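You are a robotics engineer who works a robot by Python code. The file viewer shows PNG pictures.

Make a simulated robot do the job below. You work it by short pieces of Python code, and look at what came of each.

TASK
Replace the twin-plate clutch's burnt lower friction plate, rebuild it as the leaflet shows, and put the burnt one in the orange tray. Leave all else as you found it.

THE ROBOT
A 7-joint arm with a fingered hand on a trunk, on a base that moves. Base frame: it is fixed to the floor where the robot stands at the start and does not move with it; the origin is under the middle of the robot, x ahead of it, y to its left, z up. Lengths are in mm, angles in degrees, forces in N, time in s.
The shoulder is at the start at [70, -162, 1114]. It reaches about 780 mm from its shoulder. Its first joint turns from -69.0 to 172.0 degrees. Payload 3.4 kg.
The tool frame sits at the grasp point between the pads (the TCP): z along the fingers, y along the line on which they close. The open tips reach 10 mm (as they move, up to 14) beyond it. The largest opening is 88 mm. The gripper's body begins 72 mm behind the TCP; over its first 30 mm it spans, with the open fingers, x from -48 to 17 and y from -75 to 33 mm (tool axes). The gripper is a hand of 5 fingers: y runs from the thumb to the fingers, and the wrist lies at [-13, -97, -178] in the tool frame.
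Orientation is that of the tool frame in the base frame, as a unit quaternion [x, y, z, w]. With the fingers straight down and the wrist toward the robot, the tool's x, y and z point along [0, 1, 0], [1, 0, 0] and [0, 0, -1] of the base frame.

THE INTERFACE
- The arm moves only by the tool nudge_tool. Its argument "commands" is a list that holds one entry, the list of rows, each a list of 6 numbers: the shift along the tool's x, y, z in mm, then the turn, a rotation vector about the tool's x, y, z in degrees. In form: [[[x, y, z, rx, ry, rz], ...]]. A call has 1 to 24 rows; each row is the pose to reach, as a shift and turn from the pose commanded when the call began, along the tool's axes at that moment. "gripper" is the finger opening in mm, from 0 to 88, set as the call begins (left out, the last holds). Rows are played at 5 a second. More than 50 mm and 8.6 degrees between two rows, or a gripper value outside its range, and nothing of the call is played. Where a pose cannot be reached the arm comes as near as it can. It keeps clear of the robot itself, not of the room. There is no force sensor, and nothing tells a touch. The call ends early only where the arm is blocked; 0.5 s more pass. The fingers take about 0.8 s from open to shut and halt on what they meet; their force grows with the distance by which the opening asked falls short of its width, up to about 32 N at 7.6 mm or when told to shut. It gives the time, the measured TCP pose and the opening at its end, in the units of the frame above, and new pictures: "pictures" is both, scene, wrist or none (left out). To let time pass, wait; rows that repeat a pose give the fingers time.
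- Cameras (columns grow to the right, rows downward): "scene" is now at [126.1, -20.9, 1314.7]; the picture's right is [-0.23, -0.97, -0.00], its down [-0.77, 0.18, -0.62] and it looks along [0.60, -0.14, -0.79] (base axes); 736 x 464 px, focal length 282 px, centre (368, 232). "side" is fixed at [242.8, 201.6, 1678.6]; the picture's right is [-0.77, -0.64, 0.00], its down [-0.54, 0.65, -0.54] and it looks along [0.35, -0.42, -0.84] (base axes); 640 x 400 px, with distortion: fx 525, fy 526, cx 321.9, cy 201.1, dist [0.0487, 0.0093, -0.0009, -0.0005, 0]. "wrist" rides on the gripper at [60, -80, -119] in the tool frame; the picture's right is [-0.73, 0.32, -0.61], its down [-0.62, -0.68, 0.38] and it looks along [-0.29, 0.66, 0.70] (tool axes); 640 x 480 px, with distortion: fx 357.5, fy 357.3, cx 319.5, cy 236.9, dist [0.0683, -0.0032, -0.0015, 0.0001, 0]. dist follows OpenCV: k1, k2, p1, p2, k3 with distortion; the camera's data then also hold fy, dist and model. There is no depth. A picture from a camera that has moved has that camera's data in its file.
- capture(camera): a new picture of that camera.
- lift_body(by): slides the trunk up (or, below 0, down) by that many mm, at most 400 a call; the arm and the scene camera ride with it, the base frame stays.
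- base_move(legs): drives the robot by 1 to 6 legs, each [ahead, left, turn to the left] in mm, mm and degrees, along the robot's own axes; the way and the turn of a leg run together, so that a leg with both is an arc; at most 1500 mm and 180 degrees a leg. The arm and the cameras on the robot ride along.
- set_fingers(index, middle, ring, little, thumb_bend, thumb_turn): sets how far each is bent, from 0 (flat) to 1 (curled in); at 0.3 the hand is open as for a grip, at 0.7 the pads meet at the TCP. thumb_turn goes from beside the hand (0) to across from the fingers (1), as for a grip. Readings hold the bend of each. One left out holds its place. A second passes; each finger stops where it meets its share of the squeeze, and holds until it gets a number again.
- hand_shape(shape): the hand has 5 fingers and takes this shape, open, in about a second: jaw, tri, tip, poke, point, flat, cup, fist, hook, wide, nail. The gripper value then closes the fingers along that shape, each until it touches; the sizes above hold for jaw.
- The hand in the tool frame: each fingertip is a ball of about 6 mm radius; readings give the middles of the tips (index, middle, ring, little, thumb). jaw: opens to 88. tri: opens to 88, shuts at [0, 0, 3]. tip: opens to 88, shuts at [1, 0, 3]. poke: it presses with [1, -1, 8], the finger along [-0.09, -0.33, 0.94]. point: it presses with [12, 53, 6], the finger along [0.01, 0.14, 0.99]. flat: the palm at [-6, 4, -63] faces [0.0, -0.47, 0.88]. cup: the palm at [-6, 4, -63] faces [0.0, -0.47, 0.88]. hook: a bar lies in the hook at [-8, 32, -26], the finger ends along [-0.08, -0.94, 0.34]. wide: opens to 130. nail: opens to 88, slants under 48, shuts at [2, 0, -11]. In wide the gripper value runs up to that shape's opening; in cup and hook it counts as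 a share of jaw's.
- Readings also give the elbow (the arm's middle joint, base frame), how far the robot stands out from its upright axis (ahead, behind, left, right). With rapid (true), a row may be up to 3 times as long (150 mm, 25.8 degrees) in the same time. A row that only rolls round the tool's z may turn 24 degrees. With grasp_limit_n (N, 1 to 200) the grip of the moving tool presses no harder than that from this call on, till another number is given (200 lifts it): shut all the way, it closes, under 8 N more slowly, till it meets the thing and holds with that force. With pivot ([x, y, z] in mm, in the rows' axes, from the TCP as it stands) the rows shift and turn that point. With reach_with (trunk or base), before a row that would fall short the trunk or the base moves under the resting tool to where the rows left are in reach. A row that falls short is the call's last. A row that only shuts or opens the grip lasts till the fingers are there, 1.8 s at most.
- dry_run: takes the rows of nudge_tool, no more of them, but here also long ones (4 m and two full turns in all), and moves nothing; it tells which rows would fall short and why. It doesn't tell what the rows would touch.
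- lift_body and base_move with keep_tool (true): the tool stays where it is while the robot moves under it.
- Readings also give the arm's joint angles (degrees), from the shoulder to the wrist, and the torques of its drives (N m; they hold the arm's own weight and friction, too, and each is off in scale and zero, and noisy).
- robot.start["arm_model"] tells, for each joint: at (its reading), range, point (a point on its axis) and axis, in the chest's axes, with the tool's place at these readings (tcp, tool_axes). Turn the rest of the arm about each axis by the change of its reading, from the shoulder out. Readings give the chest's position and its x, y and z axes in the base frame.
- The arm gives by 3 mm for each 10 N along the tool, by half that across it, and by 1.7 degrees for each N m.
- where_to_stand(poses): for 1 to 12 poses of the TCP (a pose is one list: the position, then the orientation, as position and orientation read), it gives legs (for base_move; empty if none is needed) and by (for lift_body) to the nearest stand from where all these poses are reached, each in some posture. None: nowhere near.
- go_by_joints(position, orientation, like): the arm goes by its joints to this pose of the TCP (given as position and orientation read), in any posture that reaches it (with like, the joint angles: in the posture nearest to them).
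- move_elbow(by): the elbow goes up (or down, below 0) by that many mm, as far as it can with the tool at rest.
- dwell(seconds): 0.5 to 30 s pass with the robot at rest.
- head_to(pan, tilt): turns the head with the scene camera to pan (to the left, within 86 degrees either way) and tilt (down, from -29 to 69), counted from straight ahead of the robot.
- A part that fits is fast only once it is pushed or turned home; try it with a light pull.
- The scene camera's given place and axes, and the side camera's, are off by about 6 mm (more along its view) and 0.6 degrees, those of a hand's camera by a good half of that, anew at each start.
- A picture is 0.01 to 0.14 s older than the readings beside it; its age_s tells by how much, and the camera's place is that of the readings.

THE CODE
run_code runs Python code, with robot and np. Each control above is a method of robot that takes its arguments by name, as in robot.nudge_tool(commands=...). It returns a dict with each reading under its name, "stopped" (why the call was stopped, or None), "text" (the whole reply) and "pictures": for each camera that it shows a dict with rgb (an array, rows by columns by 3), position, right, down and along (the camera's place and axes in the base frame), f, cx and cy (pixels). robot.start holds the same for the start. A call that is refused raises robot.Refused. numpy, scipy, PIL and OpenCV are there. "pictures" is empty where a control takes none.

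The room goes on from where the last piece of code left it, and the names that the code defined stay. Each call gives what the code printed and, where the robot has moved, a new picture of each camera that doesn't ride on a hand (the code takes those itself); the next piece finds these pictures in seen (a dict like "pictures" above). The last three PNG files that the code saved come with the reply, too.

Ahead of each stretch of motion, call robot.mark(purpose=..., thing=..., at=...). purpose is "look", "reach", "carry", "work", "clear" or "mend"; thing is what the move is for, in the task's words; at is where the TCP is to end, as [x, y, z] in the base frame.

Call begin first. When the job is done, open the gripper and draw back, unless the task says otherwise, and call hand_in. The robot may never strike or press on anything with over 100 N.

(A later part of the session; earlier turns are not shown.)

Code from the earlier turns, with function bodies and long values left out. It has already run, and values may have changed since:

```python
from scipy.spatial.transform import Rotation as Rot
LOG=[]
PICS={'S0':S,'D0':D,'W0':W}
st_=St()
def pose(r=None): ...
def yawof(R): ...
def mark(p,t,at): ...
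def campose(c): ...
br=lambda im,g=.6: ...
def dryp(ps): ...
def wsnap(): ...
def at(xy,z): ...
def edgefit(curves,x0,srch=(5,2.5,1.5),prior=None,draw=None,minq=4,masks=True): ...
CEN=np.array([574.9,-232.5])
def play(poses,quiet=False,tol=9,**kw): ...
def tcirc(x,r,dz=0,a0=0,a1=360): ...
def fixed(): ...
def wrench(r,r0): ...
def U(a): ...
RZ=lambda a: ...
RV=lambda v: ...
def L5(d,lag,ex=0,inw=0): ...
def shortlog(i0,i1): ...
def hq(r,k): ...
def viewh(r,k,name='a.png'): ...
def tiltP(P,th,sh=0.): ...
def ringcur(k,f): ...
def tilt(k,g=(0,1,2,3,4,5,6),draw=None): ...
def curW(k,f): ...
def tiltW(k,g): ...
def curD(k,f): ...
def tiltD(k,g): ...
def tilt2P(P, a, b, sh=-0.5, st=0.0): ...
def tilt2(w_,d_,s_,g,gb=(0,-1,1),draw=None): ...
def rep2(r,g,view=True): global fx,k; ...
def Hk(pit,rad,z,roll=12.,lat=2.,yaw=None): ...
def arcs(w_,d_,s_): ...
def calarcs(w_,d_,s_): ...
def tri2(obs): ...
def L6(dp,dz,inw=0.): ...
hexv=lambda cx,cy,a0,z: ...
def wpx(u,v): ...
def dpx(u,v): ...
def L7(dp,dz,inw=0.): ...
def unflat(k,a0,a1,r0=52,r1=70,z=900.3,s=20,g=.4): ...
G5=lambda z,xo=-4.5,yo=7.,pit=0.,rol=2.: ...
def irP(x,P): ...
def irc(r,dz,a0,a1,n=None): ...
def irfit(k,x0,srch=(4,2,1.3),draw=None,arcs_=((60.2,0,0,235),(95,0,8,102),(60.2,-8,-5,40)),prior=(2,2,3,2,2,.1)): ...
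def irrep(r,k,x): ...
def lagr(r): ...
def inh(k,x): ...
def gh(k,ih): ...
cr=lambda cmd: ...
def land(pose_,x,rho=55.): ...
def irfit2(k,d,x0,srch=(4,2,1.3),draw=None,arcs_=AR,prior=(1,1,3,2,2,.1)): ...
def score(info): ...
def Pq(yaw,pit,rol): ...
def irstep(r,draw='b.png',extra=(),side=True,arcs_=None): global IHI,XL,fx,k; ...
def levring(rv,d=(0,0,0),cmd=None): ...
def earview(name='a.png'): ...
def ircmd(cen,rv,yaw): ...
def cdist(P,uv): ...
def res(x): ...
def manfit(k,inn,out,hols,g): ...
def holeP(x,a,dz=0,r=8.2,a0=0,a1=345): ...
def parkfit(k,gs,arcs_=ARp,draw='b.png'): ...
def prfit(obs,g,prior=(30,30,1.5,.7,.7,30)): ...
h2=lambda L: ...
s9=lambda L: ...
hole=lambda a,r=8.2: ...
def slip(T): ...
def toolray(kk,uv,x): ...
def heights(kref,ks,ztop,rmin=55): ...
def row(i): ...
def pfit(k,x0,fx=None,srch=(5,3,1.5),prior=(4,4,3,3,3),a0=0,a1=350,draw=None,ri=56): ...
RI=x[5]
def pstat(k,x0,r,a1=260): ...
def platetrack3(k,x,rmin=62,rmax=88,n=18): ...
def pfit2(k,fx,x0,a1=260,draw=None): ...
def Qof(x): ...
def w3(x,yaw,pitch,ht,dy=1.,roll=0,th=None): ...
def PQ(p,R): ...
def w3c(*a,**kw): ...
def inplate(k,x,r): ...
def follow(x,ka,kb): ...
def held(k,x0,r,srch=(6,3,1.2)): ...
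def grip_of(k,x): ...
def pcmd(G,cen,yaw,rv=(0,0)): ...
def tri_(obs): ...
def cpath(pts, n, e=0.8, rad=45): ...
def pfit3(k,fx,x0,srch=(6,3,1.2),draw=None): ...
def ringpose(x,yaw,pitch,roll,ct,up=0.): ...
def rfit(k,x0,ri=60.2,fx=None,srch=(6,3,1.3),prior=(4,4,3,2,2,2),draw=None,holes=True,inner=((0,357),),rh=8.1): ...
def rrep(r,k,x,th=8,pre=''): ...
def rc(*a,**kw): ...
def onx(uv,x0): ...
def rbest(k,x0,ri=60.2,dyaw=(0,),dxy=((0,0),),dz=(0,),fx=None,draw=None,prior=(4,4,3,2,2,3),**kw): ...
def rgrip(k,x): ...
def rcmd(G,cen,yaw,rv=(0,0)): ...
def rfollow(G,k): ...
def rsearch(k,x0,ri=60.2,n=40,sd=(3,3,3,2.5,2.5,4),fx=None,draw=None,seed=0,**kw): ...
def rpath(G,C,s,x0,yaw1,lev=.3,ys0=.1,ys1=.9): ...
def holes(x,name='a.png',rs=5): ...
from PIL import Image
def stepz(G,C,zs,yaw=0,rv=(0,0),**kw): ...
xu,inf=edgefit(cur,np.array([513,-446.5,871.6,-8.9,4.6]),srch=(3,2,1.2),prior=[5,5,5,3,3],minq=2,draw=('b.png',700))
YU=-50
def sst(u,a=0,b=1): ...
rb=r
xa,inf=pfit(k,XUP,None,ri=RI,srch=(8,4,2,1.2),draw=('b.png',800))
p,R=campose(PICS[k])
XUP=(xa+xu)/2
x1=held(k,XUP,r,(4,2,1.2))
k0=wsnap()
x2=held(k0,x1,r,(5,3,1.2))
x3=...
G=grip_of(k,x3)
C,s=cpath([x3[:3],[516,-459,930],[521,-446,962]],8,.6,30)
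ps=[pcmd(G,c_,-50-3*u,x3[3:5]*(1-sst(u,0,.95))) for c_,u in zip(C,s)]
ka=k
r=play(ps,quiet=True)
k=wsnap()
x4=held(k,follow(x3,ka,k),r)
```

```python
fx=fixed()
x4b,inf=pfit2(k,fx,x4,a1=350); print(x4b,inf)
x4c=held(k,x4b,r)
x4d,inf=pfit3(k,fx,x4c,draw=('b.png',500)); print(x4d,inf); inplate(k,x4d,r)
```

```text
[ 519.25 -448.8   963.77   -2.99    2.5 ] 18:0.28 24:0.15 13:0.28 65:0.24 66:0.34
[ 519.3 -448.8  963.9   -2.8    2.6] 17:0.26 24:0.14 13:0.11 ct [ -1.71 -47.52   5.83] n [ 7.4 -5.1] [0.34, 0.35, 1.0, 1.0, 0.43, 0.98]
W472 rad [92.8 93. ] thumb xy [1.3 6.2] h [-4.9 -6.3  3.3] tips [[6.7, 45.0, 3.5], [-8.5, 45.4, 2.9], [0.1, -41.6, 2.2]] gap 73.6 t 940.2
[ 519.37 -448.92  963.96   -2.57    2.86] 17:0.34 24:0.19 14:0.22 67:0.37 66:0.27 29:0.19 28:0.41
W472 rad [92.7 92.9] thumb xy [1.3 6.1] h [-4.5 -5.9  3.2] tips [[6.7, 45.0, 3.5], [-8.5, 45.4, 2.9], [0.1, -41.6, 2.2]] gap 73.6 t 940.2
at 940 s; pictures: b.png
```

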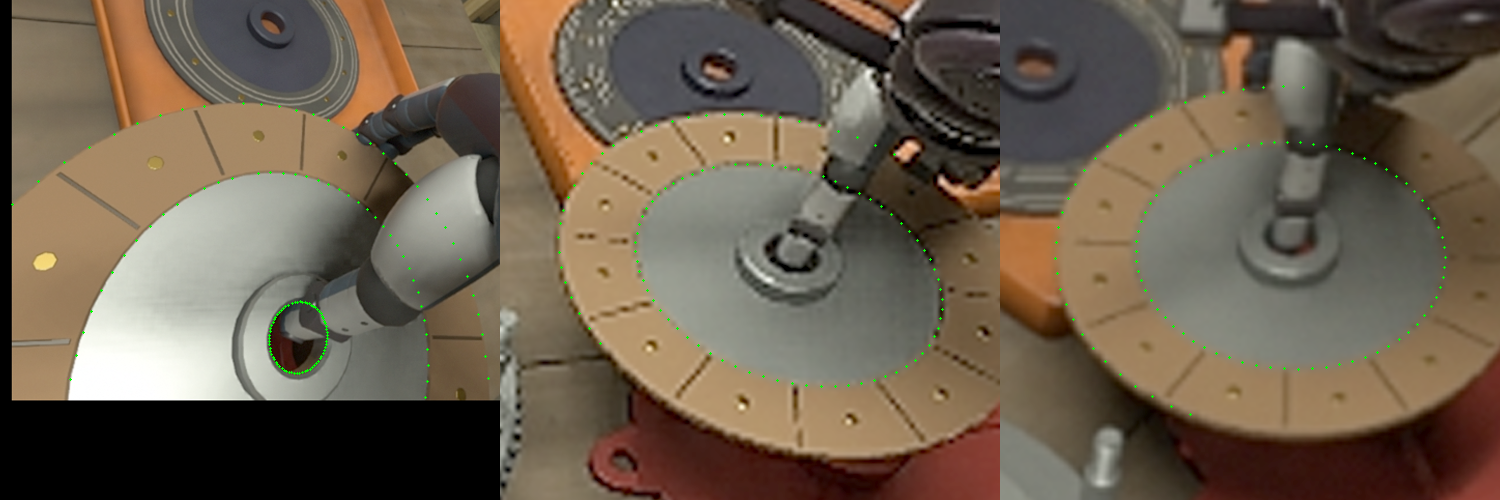

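```python
x4=(x4c+x4d)/2; G=grip_of(k,x4)
C,s=cpath([x4[:3],[524,-432,1001],[566,-268,1001],at(CEN,991)],18,.7,35)
ps=[pcmd(G,c_,-53-2*u,x4[3:5]*(1-sst(u,0,.25))) for c_,u in zip(C,s)]
print(C.round().tolist()); print(dryp(ps+[pcmd(G,at(CEN,933),-55)]).split('fingertips')[0])
ka=k; r=play(ps,quiet=True); k=wsnap(); fx=fixed(); 
def refit(k,fx,x0,r,draw=('b.png',500)):
    a,inf=pfit2(k,fx,x0,a1=350); b=held(k,a,r); c_,inf=pfit3(k,fx,b,draw=draw); print('all',c_.round(1),inf); return (b+c_)/2
x5=refit(k,fx,follow(x4,ka,k),r)
```

```text
[[520.0, -447.0, 969.0], [521.0, -443.0, 976.0], [523.0, -437.0, 985.0], [525.0, -427.0, 993.0], [528.0, -414.0, 999.0], [532.0, -399.0, 1001.0], [537.0, -383.0, 1001.0], [541.0, -366.0, 1001.0], [545.0, -348.0, 1001.0], [550.0, -331.0, 1001.0], [554.0, -314.0, 1001.0], [559.0, -297.0, 1001.0], [562.0, -282.0, 1000.0], [566.0, -268.0, 999.0], [569.0, -256.0, 997.0], [572.0, -245.0, 994.0], [574.0, -238.0, 992.0], [575.0, -232.0, 991.0]]
every row is in reach

[ 574.2 -229.3  982.7   -8.6    2.6] 14:0.31 24:0.24 21:0.39 ct [ -3.51 -47.48  12.64] n [ 14.4 -10.4] [0.35, 0.37, 1.0, 1.0, 0.43, 0.99]
W473 rad [92.3 90.3] thumb xy [-0.3  7.7] h [-4.2 -8.6  9.6] tips [[7.5, 43.7, 2.5], [-8.2, 42.6, 3.2], [-1.0, -41.7, 2.1]] gap 72.0 t 944.8
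all [ 574.9 -231.9  983.4   -6.2    2.9] 18:0.89 9:0.55 12:0.49 65:0.23 63:0.23 26:0.44 29:0.37
at 945 s; pictures: scene, side, b.png
```

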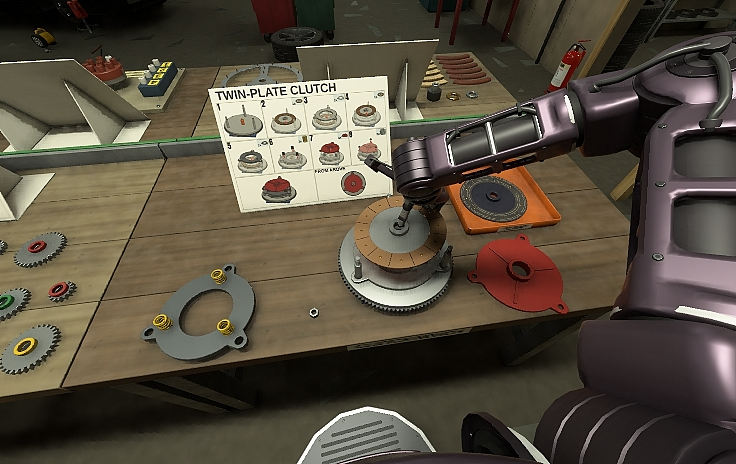

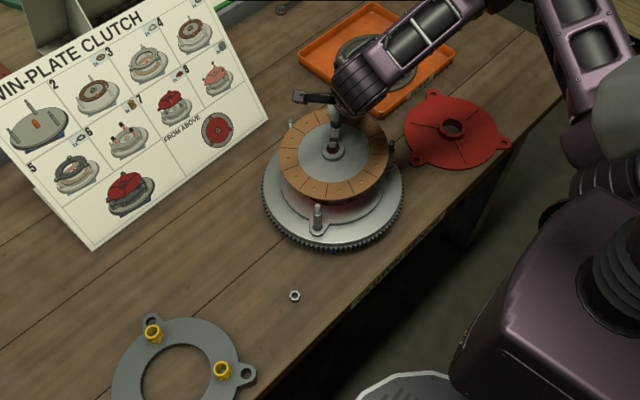

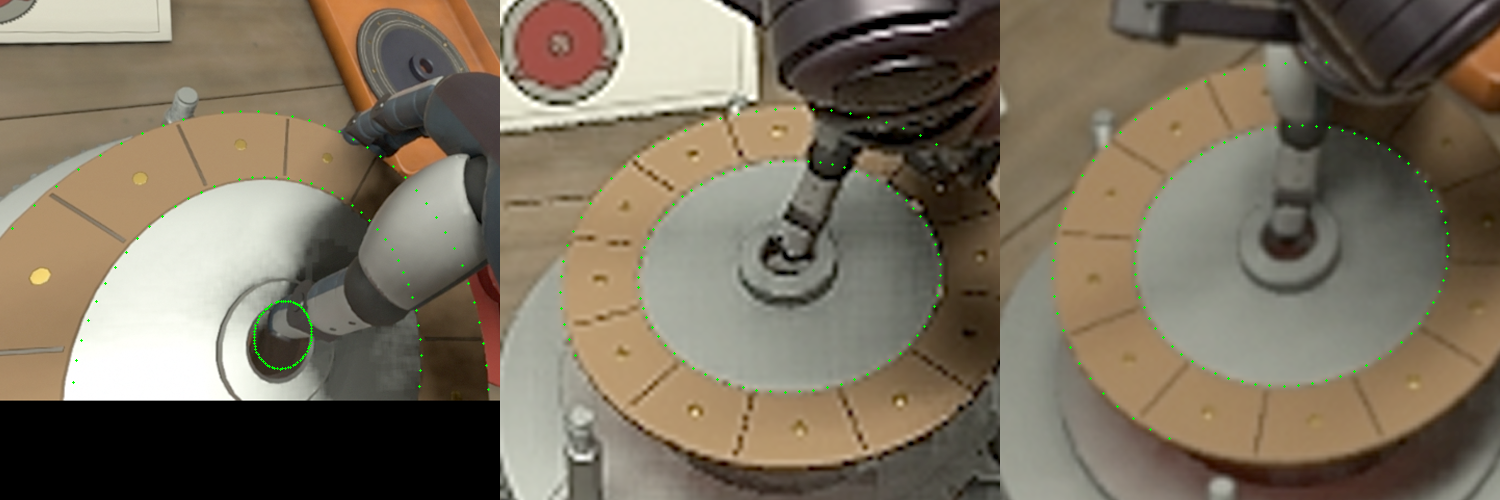

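```python
kb=k; k=wsnap(); fx=fixed(); 
print(np.abs(PICS[k]['rgb'].astype(int)-PICS[kb]['rgb']).mean())
p,R=campose(PICS[k]); print(p,st_.cmd[0]); 
xw=held(k,x5,r)
cur=[(kk,lambda x:tcirc(x,RI,0,0,350)) for kk in fx]+[(kk,lambda x:tcirc(x,92,0,-10,130)) for kk in fx]+[(kk,lambda x:tcirc(x,10.2,8,60,260)) for kk in fx]
xf,inf=edgefit(cur,x5,srch=(3,2,1.2),prior=[4,4,4,4,4],minq=2,draw=('b.png',700)); print(xf,inf)
Image.fromarray(br(PICS[k]['rgb'],.8)).resize((1280,960),Image.LANCZOS).save('a.png')
```

```text
2.5514029947916668
[ 603.56 -267.84  991.53] [ 601.98 -269.09  992.06]
[ 574.2 -229.3  982.7   -8.7    2.6] 13:0.28 24:0.25 20:0.40 ct [ -3.52 -47.51  12.64] n [ 14.4 -10.5] [0.35, 0.37, 1.0, 1.0, 0.43, 0.99]
W474 rad [92.3 90.3] thumb xy [-0.3  7.7] h [-4.4 -8.8  9.6] tips [[7.5, 43.7, 2.5], [-8.2, 42.6, 3.2], [-1.0, -41.7, 2.1]] gap 72.0 t 944.8
[ 575.37 -232.66  982.6    -6.66    2.22] 66:0.22 69:0.22 26:0.24 28:0.14 35:0.10 39:0.10
at 945 s; pictures: b.png, a.png
```

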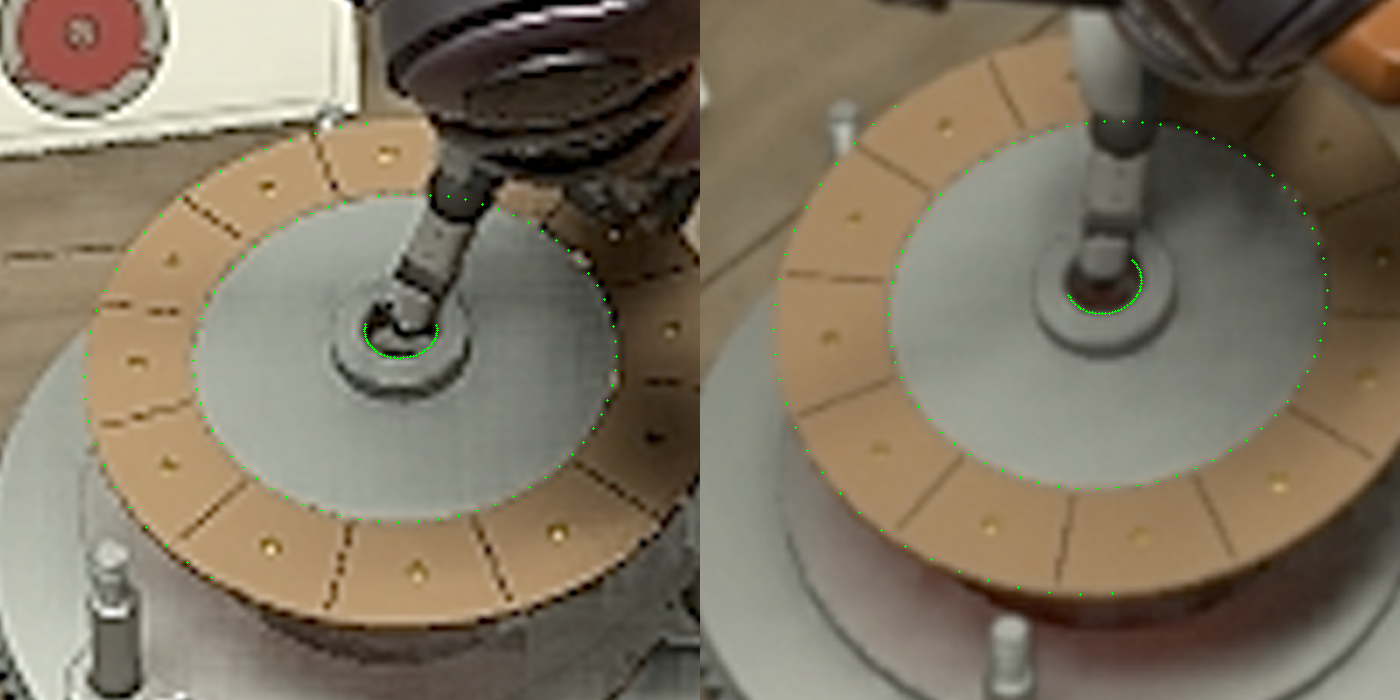

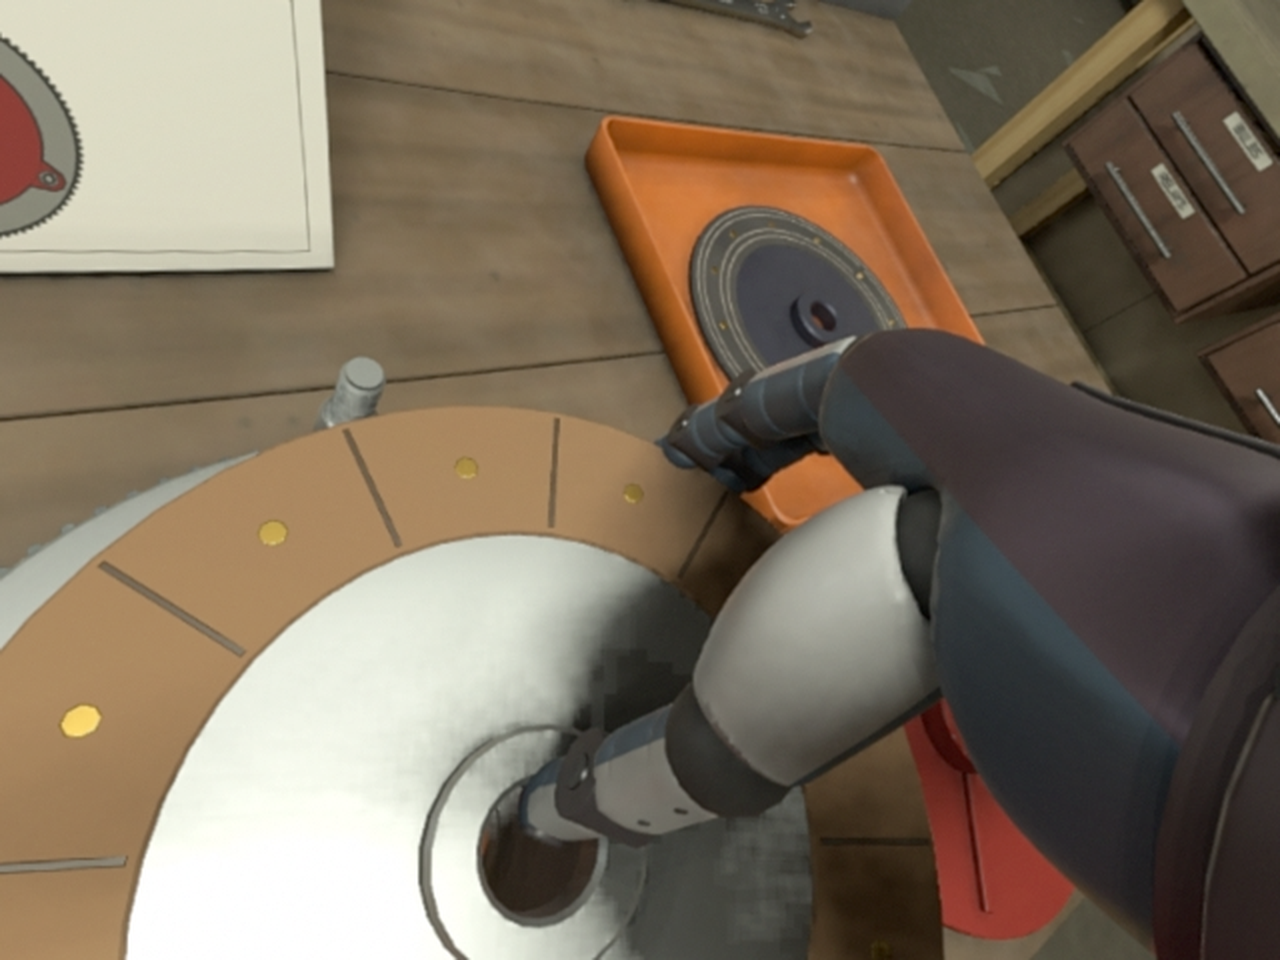

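```python
x5=.8*xf+.2*xw; p0,R0=st_.cmd; ps=[]
for z_,f_ in ((979,.05),(970.5,.2),(959,.4),(947.5,.55),(939,.62),(933.5,.65),(930.5,.65)):
    Q=RV([-x5[3]*f_,-x5[4]*f_,0]); c_=np.r_[x5[:2]+(CEN[:2]-x5[:2])*min(1,f_*2),z_]
    ps.append((c_+Q@(p0-x5[:3]),Q@R0))
print(dryp(ps).split('fingertips')[0])
mark('carry','upper friction plate',ps[-1][0])
ka=k; r=play(ps); k=wsnap(); fx=fixed(); x6=refit(k,fx,follow(x5,ka,k),r)
Image.fromarray(br(PICS[k]['rgb'],.8)).resize((1280,960),Image.LANCZOS).save('a.png')
```

```text
every row is in reach

t=946.5 p [ 603.  -270.8  937.5] yaw -54.4 z-ax [ 4.83 12.73] gap 71.9 q [103.2, 45.1, -131.3, 116.8, 51.9, -70.4, 143.3]  
   err [ 1.46 -0.53 -0.13] [-0.02  0.45  0.04]
[ 572.8 -231.8  931.4   -5.4    0.8] 13:0.38 22:0.06 25:0.32 ct [ -3.19 -47.89  13.01] n [ 15.  -11.6] [0.35, 0.37, 1.0, 1.0, 0.43, 0.98]
W475 rad [92.6 89.9] thumb xy [0.5 8. ] h [-5.8 -9.3 10.5] tips [[7.5, 43.7, 2.5], [-7.0, 41.8, 2.6], [0.5, -42.2, 1.7]] gap 71.9 t 946.5
all [ 572.7 -231.4  933.1   -4.4    1.4] 19:0.31 19:0.21 20:0.30 56:0.35 51:0.39 25:0.30 20:0.30
at 947 s; pictures: scene, side, b.png, a.png
```

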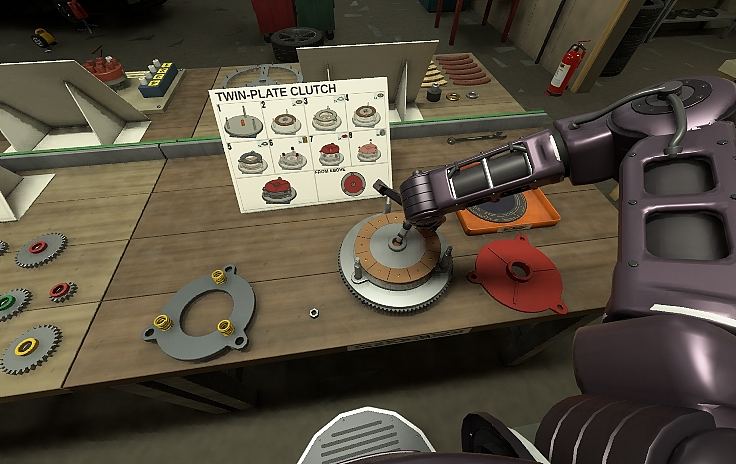

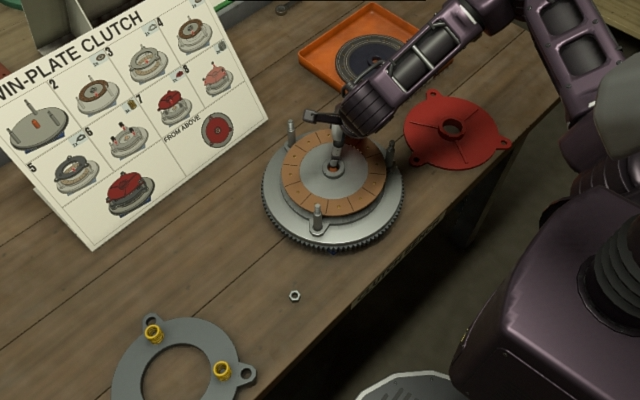

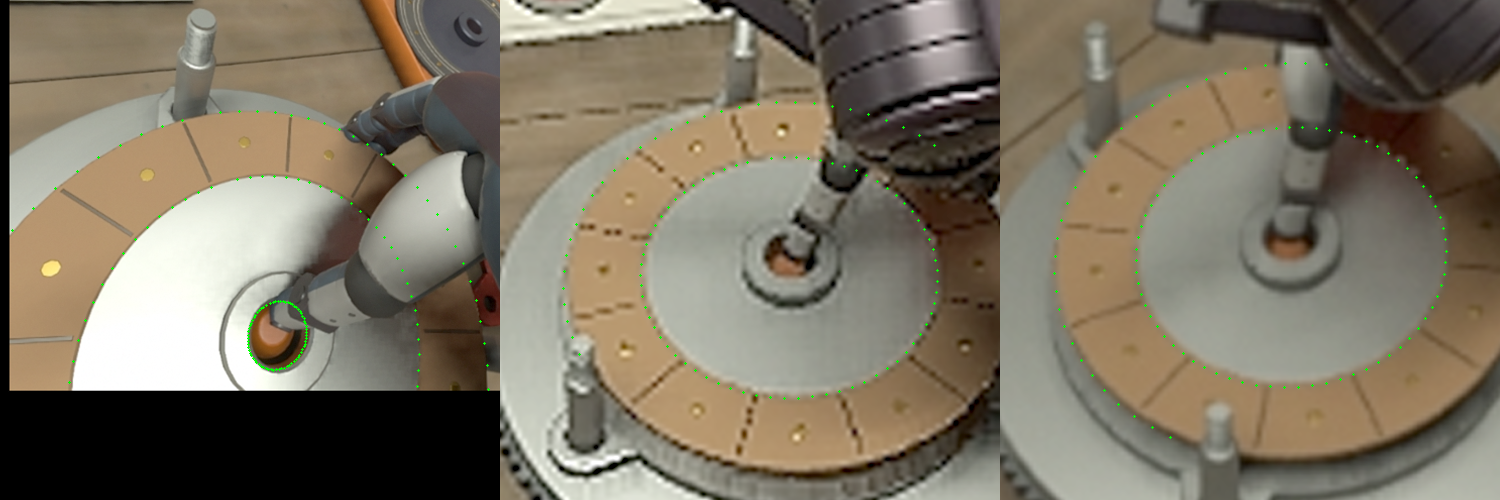

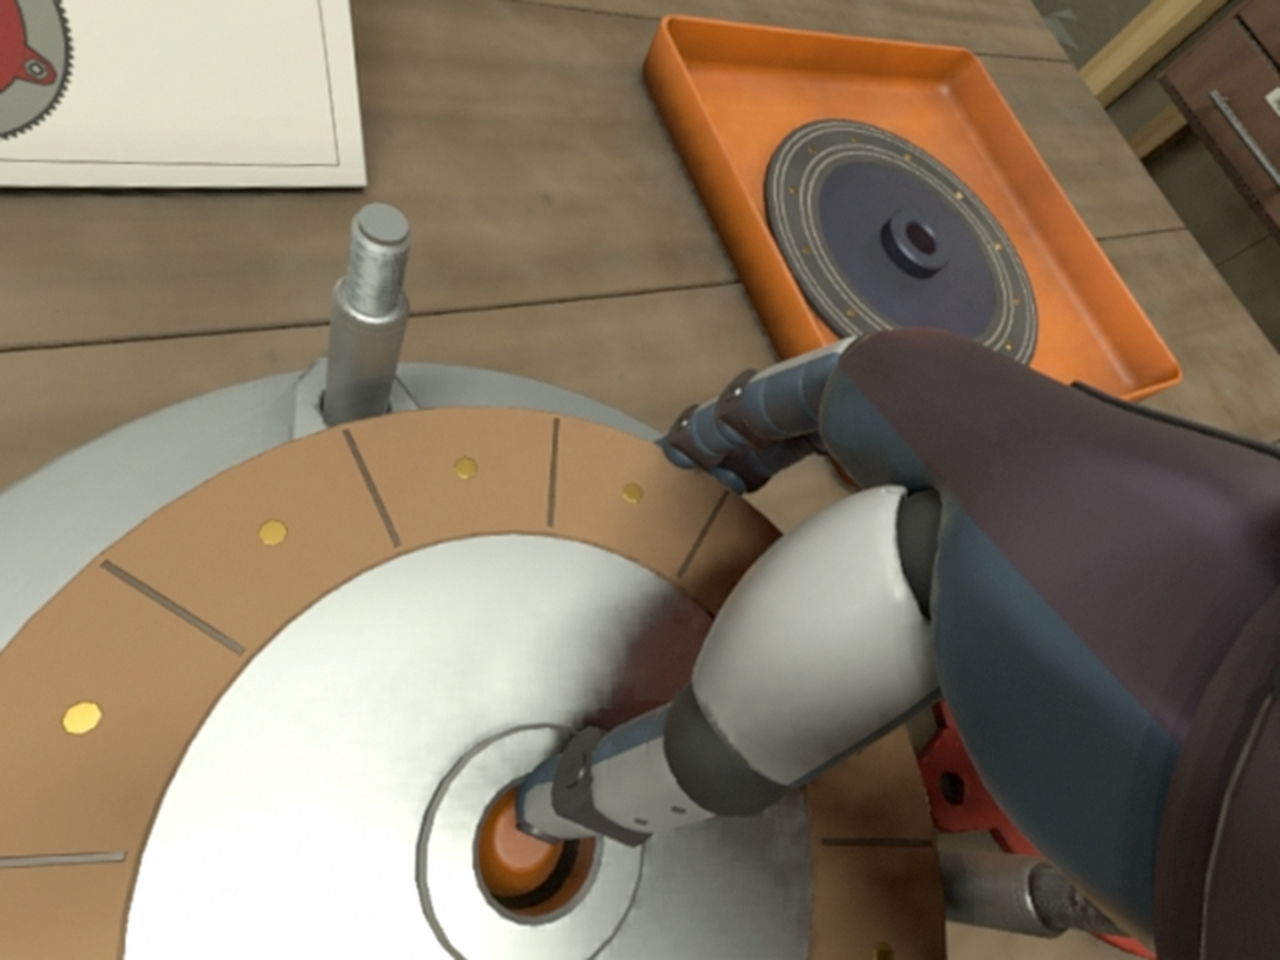

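```python
p0,R0=st_.cmd
r=play([(p0+[1.2,-.6,-1.5],R0),(p0+[2,-1,-2.7],R0)],quiet=True)
p0=st_.cmd[0]; u=np.r_[U(-55)[:2],0]
mark('clear','upper friction plate',p0+4*u+[0,0,2])
r=play([(p0+a*u+[0,0,b],R0) for a,b in ((1.5,0),(3,.5),(4,1.5),(4,2))],gripper=88)
k=wsnap(); fx=fixed()
x7,inf=pfit3(k,fx,np.array([575,-232.5,910.7,0,0]),draw=('b.png',500)); print(x7,inf)
Image.fromarray(br(PICS[k]['rgb'],.8)).save('a.png')
```

```text
t=948.5 p [ 605.3 -274.4  937.6] yaw -54.4 z-ax [ 4.73 13.05] gap 86.7 q [103.0, 45.6, -131.1, 115.6, 52.3, -69.3, 141.9]  
   err [-0.53  0.15  0.67] [0.3  0.55 0.07]
[ 574.64 -232.14  912.05   -0.9     0.71] 20:0.27 12:0.28 24:0.44 67:0.29 57:0.29 25:0.38 29:0.17
at 949 s; pictures: scene, side, b.png, a.png
```

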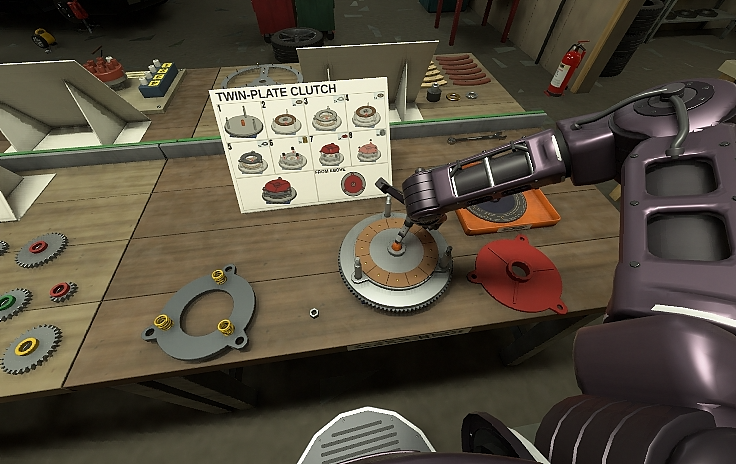

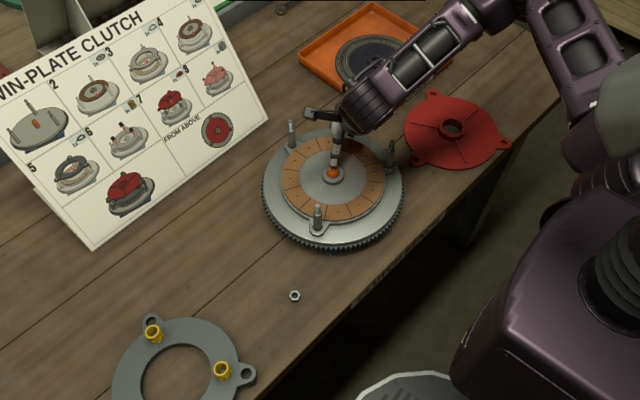

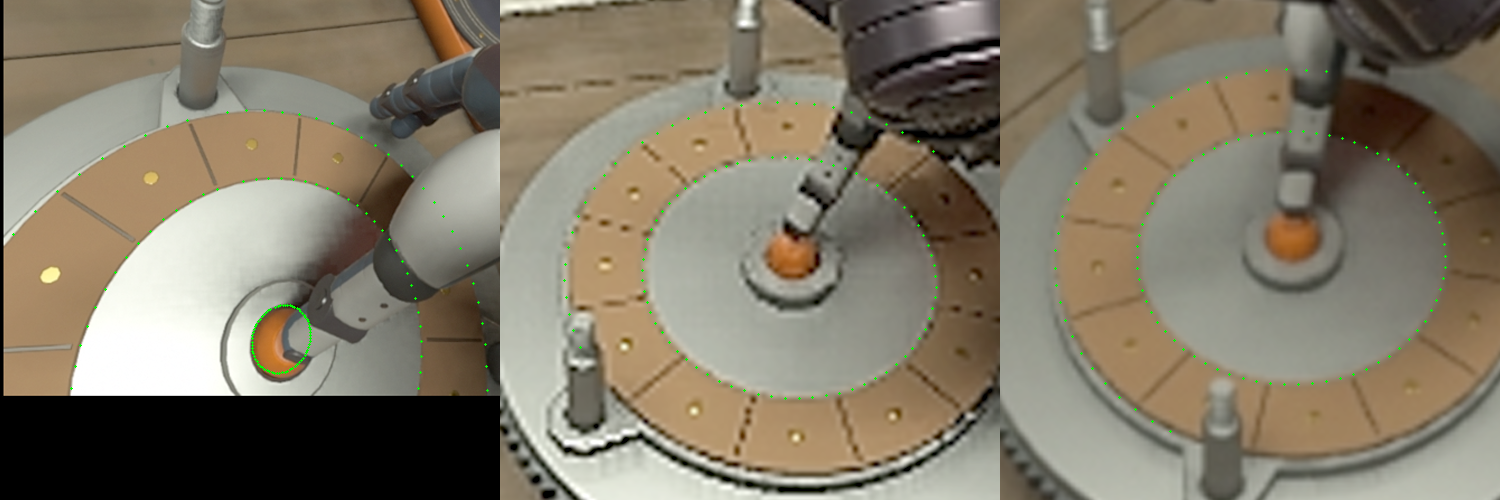

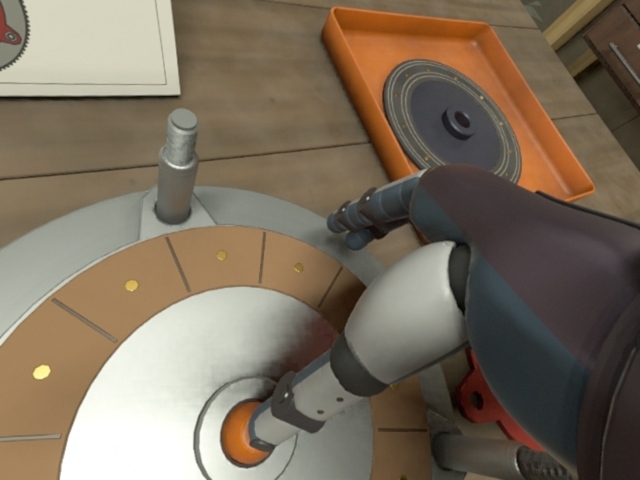

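```python
last=None
for l in LOG:
    if 330<l['time']<470:
        p_,R_=pose(l); T=np.array(l['fingertips']).round().astype(int)
        print(l['time'],l.get('shape')[:3],p_.round().astype(int),round(yawof(R_)),l.get('bend'),T[[0,1,2,4]].tolist())
```

```text
7  936] -29 [0.53, 0.0, 0.06, 0.0, 0.87, 0.99] [[7, 24, 4], [-10, 89, -17], [-26, 78, -14], [4, 5, 1]]
404.8 fin [ 504 -196  936] -29 [0.44, 0.0, 0.06, 0.0, 0.33, 1.0] [[5, 35, 2], [-10, 89, -17], [-26, 78, -14], [0, -38, 2]]
405.5 fin [ 508 -196  935] -29 [0.44, 0.0, 0.06, 0.0, 0.33, 1.0] [[5, 35, 2], [-10, 89, -17], [-26, 78, -14], [0, -43, 2]]
406.4 fin [ 508 -196  924] -29 [0.44, 0.0, 0.06, 0.0, 0.33, 1.0] [[5, 35, 2], [-10, 89, -17], [-26, 78, -14], [0, -44, 2]]
407.2 fin [ 508 -196  919] -29 [0.43, 0.0, 0.06, 0.0, 0.33, 1.0] [[4, 36, 3], [-10, 89, -17], [-26, 78, -14], [0, -44, 2]]
408.2 fin [ 510 -196  921] -29 [0.49, 0.0, 0.06, 0.0, 0.33, 1.0] [[6, 28, 4], [-10, 89, -17], [-26, 78, -14], [0, -43, 1]]
408.8 fin [ 510 -196  921] -29 [0.49, 0.0, 0.06, 0.0, 0.33, 1.0] [[6, 28, 4], [-10, 89, -17], [-26, 78, -14], [0, -43, 1]]
409.5 fin [ 506 -195  920] -29 [0.47, 0.0, 0.06, 0.0, 0.33, 1.0] [[6, 31, 4], [-10, 89, -17], [-26, 78, -14], [0, -43, 1]]
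410.1 fin [ 506 -194  920] -29 [0.46, 0.0, 0.06, 0.0, 0.33, 1.0] [[6, 31, 4], [-10, 89, -17], [-26, 78, -14], [0, -42, 2]]
411.0 fin [ 506 -194  920] -29 [0.46, 0.0, 0.06, 0.0, 0.25, 0.97] [[6, 31, 4], [-10, 89, -17], [-26, 78, -14], [1, -57, -1]]
412.1 fin [ 528 -206  920] -29 [0.62, 0.0, 0.06, 0.0, 0.22, 0.97] [[5, 15, 3], [-10, 89, -17], [-26, 78, -14], [1, -59, -2]]
413.7 fin [ 528 -206  921] -29 [0.69, 0.0, 0.06, 0.0, 0.2, 0.97] [[4, 7, 3], [-10, 89, -17], [-26, 78, -14], [1, -59, -2]]
415.0 fin [ 520 -202  922] -29 [0.6, 0.0, 0.06, 0.0, 0.19, 0.98] [[3, 13, 6], [-10, 89, -17], [-26, 78, -14], [1, -59, -2]]
418.0 fin [ 524 -256  944] 38 [0.71, 0.0, 0.06, 0.0, 0.18, 0.98] [[3, 2, 3], [-10, 89, -17], [-26, 78, -14], [1, -59, -2]]
419.2 fin [ 524 -256  944] 38 [0.35, 0.0, 0.52, 0.0, 0.17, 0.97] [[7, 43, 4], [-10, 89, -17], [-24, 25, 2], [1, -59, -2]]
420.2 fin [ 524 -256  930] 38 [0.05, 0.0, 0.68, 0.0, 0.17, 0.98] [[9, 76, -16], [-10, 89, -17], [-23, 9, 0], [1, -59, -2]]
421.1 fin [ 524 -253  916] 38 [0.01, 0.0, 0.68, 0.0, 0.18, 0.98] [[10, 80, -20], [-10, 89, -17], [-23, 9, 0], [1, -59, -2]]
422.0 fin [ 524 -253  914] 38 [0.01, 0.0, 0.69, 0.0, 0.18, 0.99] [[10, 80, -20], [-10, 89, -17], [-24, 8, -1], [1, -59, -2]]
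423.2 fin [ 511 -261  915] 39 [0.01, 0.0, 0.58, 0.0, 0.18, 0.99] [[10, 80, -20], [-10, 89, -17], [-26, 18, 2], [1, -59, -2]]
423.8 fin [ 510 -264  916] 39 [0.01, 0.0, 0.55, 0.0, 0.19, 0.99] [[10, 80, -20], [-10, 89, -17], [-26, 21, 3], [1, -59, -2]]
425.1 fin [ 504 -268  917] 39 [0.01, 0.0, 0.49, 0.0, 0.0, 1.0] [[10, 80, -20], [-10, 89, -17], [-25, 28, 3], [-1, -20, 5]]
425.9 fin [ 506 -267  917] 39 [0.01, 0.0, 0.5, 0.0, 0.0, 1.0] [[10, 80, -20], [-10, 89, -17], [-25, 27, 4], [-1, -21, 6]]
426.8 fin [ 505 -268  918] 39 [0.01, 0.0, 0.5, 0.0, 0.0, 1.0] [[10, 80, -20], [-10, 89, -17], [-25, 27, 4], [-1, -21, 5]]
427.5 fin [ 506 -267  921] 39 [0.01, 0.0, 0.49, 0.0, 0.0, 1.0] [[10, 80, -20], [-10, 89, -17], [-25, 27, 4], [1, -21, 5]]
428.9 fin [ 504 -266  917] 39 [0.01, 0.0, 0.5, 0.0, 0.07, 1.0] [[10, 80, -20], [-9, 89, -16], [-26, 26, 3], [-2, -22, 5]]
429.7 fin [ 509 -263  916] 39 [0.01, 0.0, 0.54, 0.0, 0.33, 1.0] [[10, 80, -20], [-8, 90, -17], [-26, 22, 2], [-3, -48, 2]]
430.2 fin [ 508 -263  916] 39 [0.01, 0.0, 0.54, 0.0, 0.33, 1.0] [[10, 80, -20], [-8, 89, -16], [-26, 22, 2], [-6, -48, 2]]
430.9 fin [ 508 -263  916] 39 [0.01, 0.0, 0.54, 0.0, 0.33, 1.0] [[10, 80, -20], [-8, 89, -16], [-26, 22, 2], [-6, -48, 1]]
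431.6 fin [ 508 -263  916] 39 [0.01, 0.0, 0.54, 0.0, 0.33, 1.0] [[10, 80, -20], [-8, 89, -16], [-26, 22, 2], [-6, -48, 1]]
432.3 fin [ 508 -263  916] 39 [0.01, 0.0, 0.54, 0.0, 0.33, 1.0] [[10, 80, -20], [-8, 89, -16], [-26, 22, 2], [-6, -48, 1]]
433.1 fin [ 508 -265  913] 39 [0.0, 0.0, 0.53, 0.0, 0.33, 1.0] [[10, 80, -20], [-8, 89, -16], [-26, 24, 2], [-6, -48, 1]]
434.3 fin [ 499 -270  914] 38 [0.0, 0.0, 0.45, 0.0, 0.81, 1.0] [[10, 80, -20], [-8, 89, -16], [-26, 32, 4], [-2, -11, 4]]
435.4 fin [ 500 -271  915] 38 [0.0, 0.0, 0.44, 0.0, 0.77, 1.0] [[10, 80, -20], [-8, 89, -16], [-26, 33, 3], [-2, -8, 3]]
436.2 fin [ 499 -272  916] 39 [0.0, 0.0, 0.44, 0.0, 0.77, 1.0] [[10, 80, -20], [-8, 89, -16], [-26, 33, 3], [1, -8, 4]]
437.4 fin [ 500 -271  923] 39 [0.0, 0.0, 0.44, 0.0, 0.77, 1.0] [[10, 80, -20], [-8, 89, -16], [-25, 34, 3], [0, -8, 3]]
438.6 fin [ 499 -271  931] 39 [0.0, 0.0, 0.44, 0.0, 0.77, 1.0] [[10, 80, -20], [-8, 89, -16], [-25, 34, 3], [0, -10, 4]]
439.6 fin [ 501 -272  933] 39 [0.25, 0.0, 0.44, 0.0, 0.77, 0.98] [[7, 55, 0], [-8, 89, -16], [-24, 33, 3], [5, -9, 4]]
440.6 fin [ 500 -271  933] 39 [0.3, 0.0, 0.44, 0.0, 0.7, 0.98] [[5, 49, 2], [-8, 89, -16], [-25, 33, 4], [1, -10, 4]]
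441.6 fin [ 500 -270  928] 39 [0.31, 0.0, 0.45, 0.0, 0.7, 0.98] [[4, 48, 2], [-8, 89, -16], [-24, 33, 4], [1, -12, 4]]
442.2 fin [ 500 -270  928] 38 [0.3, 0.0, 0.45, 0.0, 0.7, 0.99] [[5, 48, 3], [-8, 89, -16], [-24, 33, 4], [1, -10, 3]]
442.8 fin [ 501 -272  928] 39 [0.3, 0.0, 0.44, 0.0, 0.7, 0.99] [[4, 49, 2], [-8, 89, -16], [-25, 33, 4], [0, -10, 4]]
444.0 fin [ 504 -268  930] 38 [0.27, 0.0, 0.36, 0.0, 0.28, 0.98] [[6, 55, -1], [-8, 89, -16], [-23, 44, 1], [-1, -51, 1]]
445.0 fin [ 504 -270  954] 38 [0.27, 0.0, 0.36, 0.0, 0.34, 1.0] [[6, 55, -1], [-8, 89, -16], [-23, 44, 1], [0, -50, 1]]
446.2 fin [ 504 -270  954] 38 [0.33, 0.3, 0.38, 0.0, 0.36, 0.98] [[5, 45, 4], [-9, 50, 5], [-23, 42, 0], [0, -39, 2]]
448.9 fin [ 568 -238  953] 98 [0.32, 0.38, 0.38, 0.0, 0.37, 0.98] [[4, 48, 3], [-9, 41, 3], [-23, 42, 0], [0, -39, 2]]
449.7 fin [ 568 -238  953] 98 [0.31, 0.38, 0.38, 0.0, 0.37, 0.98] [[5, 48, 3], [-9, 41, 3], [-23, 42, 0], [0, -39, 2]]
451.0 fin [ 571 -236  933] 98 [0.28, 0.38, 0.38, 0.0, 0.37, 0.98] [[6, 52, 1], [-9, 41, 3], [-23, 42, 0], [0, -39, 2]]
451.8 fin [ 569 -234  940] 98 [0.24, 0.38, 0.38, 0.0, 0.37, 0.98] [[7, 57, -1], [-9, 41, 3], [-23, 42, 0], [0, -40, 1]]
452.8 fin [ 569 -234  940] 98 [0.33, 0.38, 0.38, 0.0, 0.37, 0.98] [[5, 44, 3], [-9, 41, 3], [-23, 42, 0], [0, -39, 2]]
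453.5 fin [ 570 -234  931] 98 [0.33, 0.38, 0.38, 0.0, 0.37, 0.98] [[5, 44, 3], [-9, 41, 3], [-23, 42, 0], [0, -39, 2]]
454.6 fin [ 570 -234  924] 98 [0.33, 0.39, 0.38, 0.0, 0.37, 0.98] [[5, 44, 3], [-9, 40, 4], [-23, 42, 0], [0, -39, 2]]
455.4 fin [ 569 -236  924] 98 [0.33, 0.38, 0.38, 0.0, 0.4, 0.98] [[6, 46, 4], [-9, 42, 4], [-23, 42, 0], [0, -35, 2]]
456.4 fin [ 570 -237  922] 99 [0.29, 0.34, 0.33, 0.0, 0.32, 0.94] [[8, 50, 3], [-9, 46, 3], [-24, 46, 0], [7, -41, 4]]
457.4 fin [ 570 -237  922] 99 [0.29, 0.34, 0.34, 0.0, 0.32, 0.94] [[8, 50, 3], [-9, 46, 3], [-24, 46, 0], [7, -41, 4]]
458.3 fin [ 569 -239  924] 97 [0.28, 0.31, 0.31, 0.0, 0.32, 0.96] [[6, 52, 1], [-9, 49, 3], [-23, 49, 0], [3, -40, 5]]
459.4 fin [ 571 -244  923] 98 [0.26, 0.27, 0.28, 0.0, 0.32, 0.96] [[10, 55, 0], [-10, 54, 1], [-24, 53, -1], [5, -36, 5]]
460.0 fin [ 571 -244  923] 99 [0.26, 0.26, 0.28, 0.0, 0.32, 0.96] [[8, 55, 0], [-10, 56, 1], [-24, 53, -1], [6, -35, 5]]
460.8 fin [ 570 -246  923] 99 [0.25, 0.25, 0.28, 0.0, 0.32, 0.97] [[9, 56, -1], [-10, 57, 2], [-26, 53, -1], [6, -35, 6]]
461.7 fin [ 571 -248  925] 97 [0.22, 0.22, 0.23, 0.0, 0.34, 0.99] [[5, 60, -2], [-8, 61, -1], [-22, 58, -3], [3, -29, 6]]
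462.2 fin [ 571 -248  927] 97 [0.22, 0.22, 0.23, 0.0, 0.34, 0.99] [[5, 60, -2], [-8, 61, -1], [-24, 58, -3], [3, -29, 6]]
462.9 fin [ 570 -248  925] 97 [0.22, 0.22, 0.24, 0.0, 0.34, 0.98] [[5, 60, -2], [-7, 61, 0], [-24, 58, -3], [3, -29, 6]]
463.9 fin [ 570 -248  930] 97 [0.22, 0.22, 0.24, 0.0, 0.34, 0.99] [[5, 60, -2], [-7, 61, 0], [-24, 58, -2], [3, -30, 6]]
464.9 fin [ 570 -248  930] 97 [0.22, 0.22, 0.24, 0.0, 0.34, 0.99] [[5, 60, -2], [-7, 61, 0], [-24, 58, -2], [3, -30, 6]]
466.1 fin [ 570 -248  926] 97 [0.22, 0.22, 0.24, 0.0, 0.34, 0.99] [[6, 60, -3], [-6, 62, -1], [-24, 58, -2], [3, -30, 6]]
467.3 fin [ 572 -245  926] 98 [0.29, 0.32, 0.32, 0.0, 0.5, 1.0] [[6, 51, 1], [-12, 47, 5], [-23, 49, 2], [-1, -25, -2]]
468.8 fin [ 578 -244  929] 118 [0.29, 0.33, 0.32, 0.0, 0.47, 1.0] [[6, 51, 1], [-12, 47, 5], [-23, 48, 0], [-1, -19, -6]]
at 949 s; pictures: none, as the robot has not moved
```

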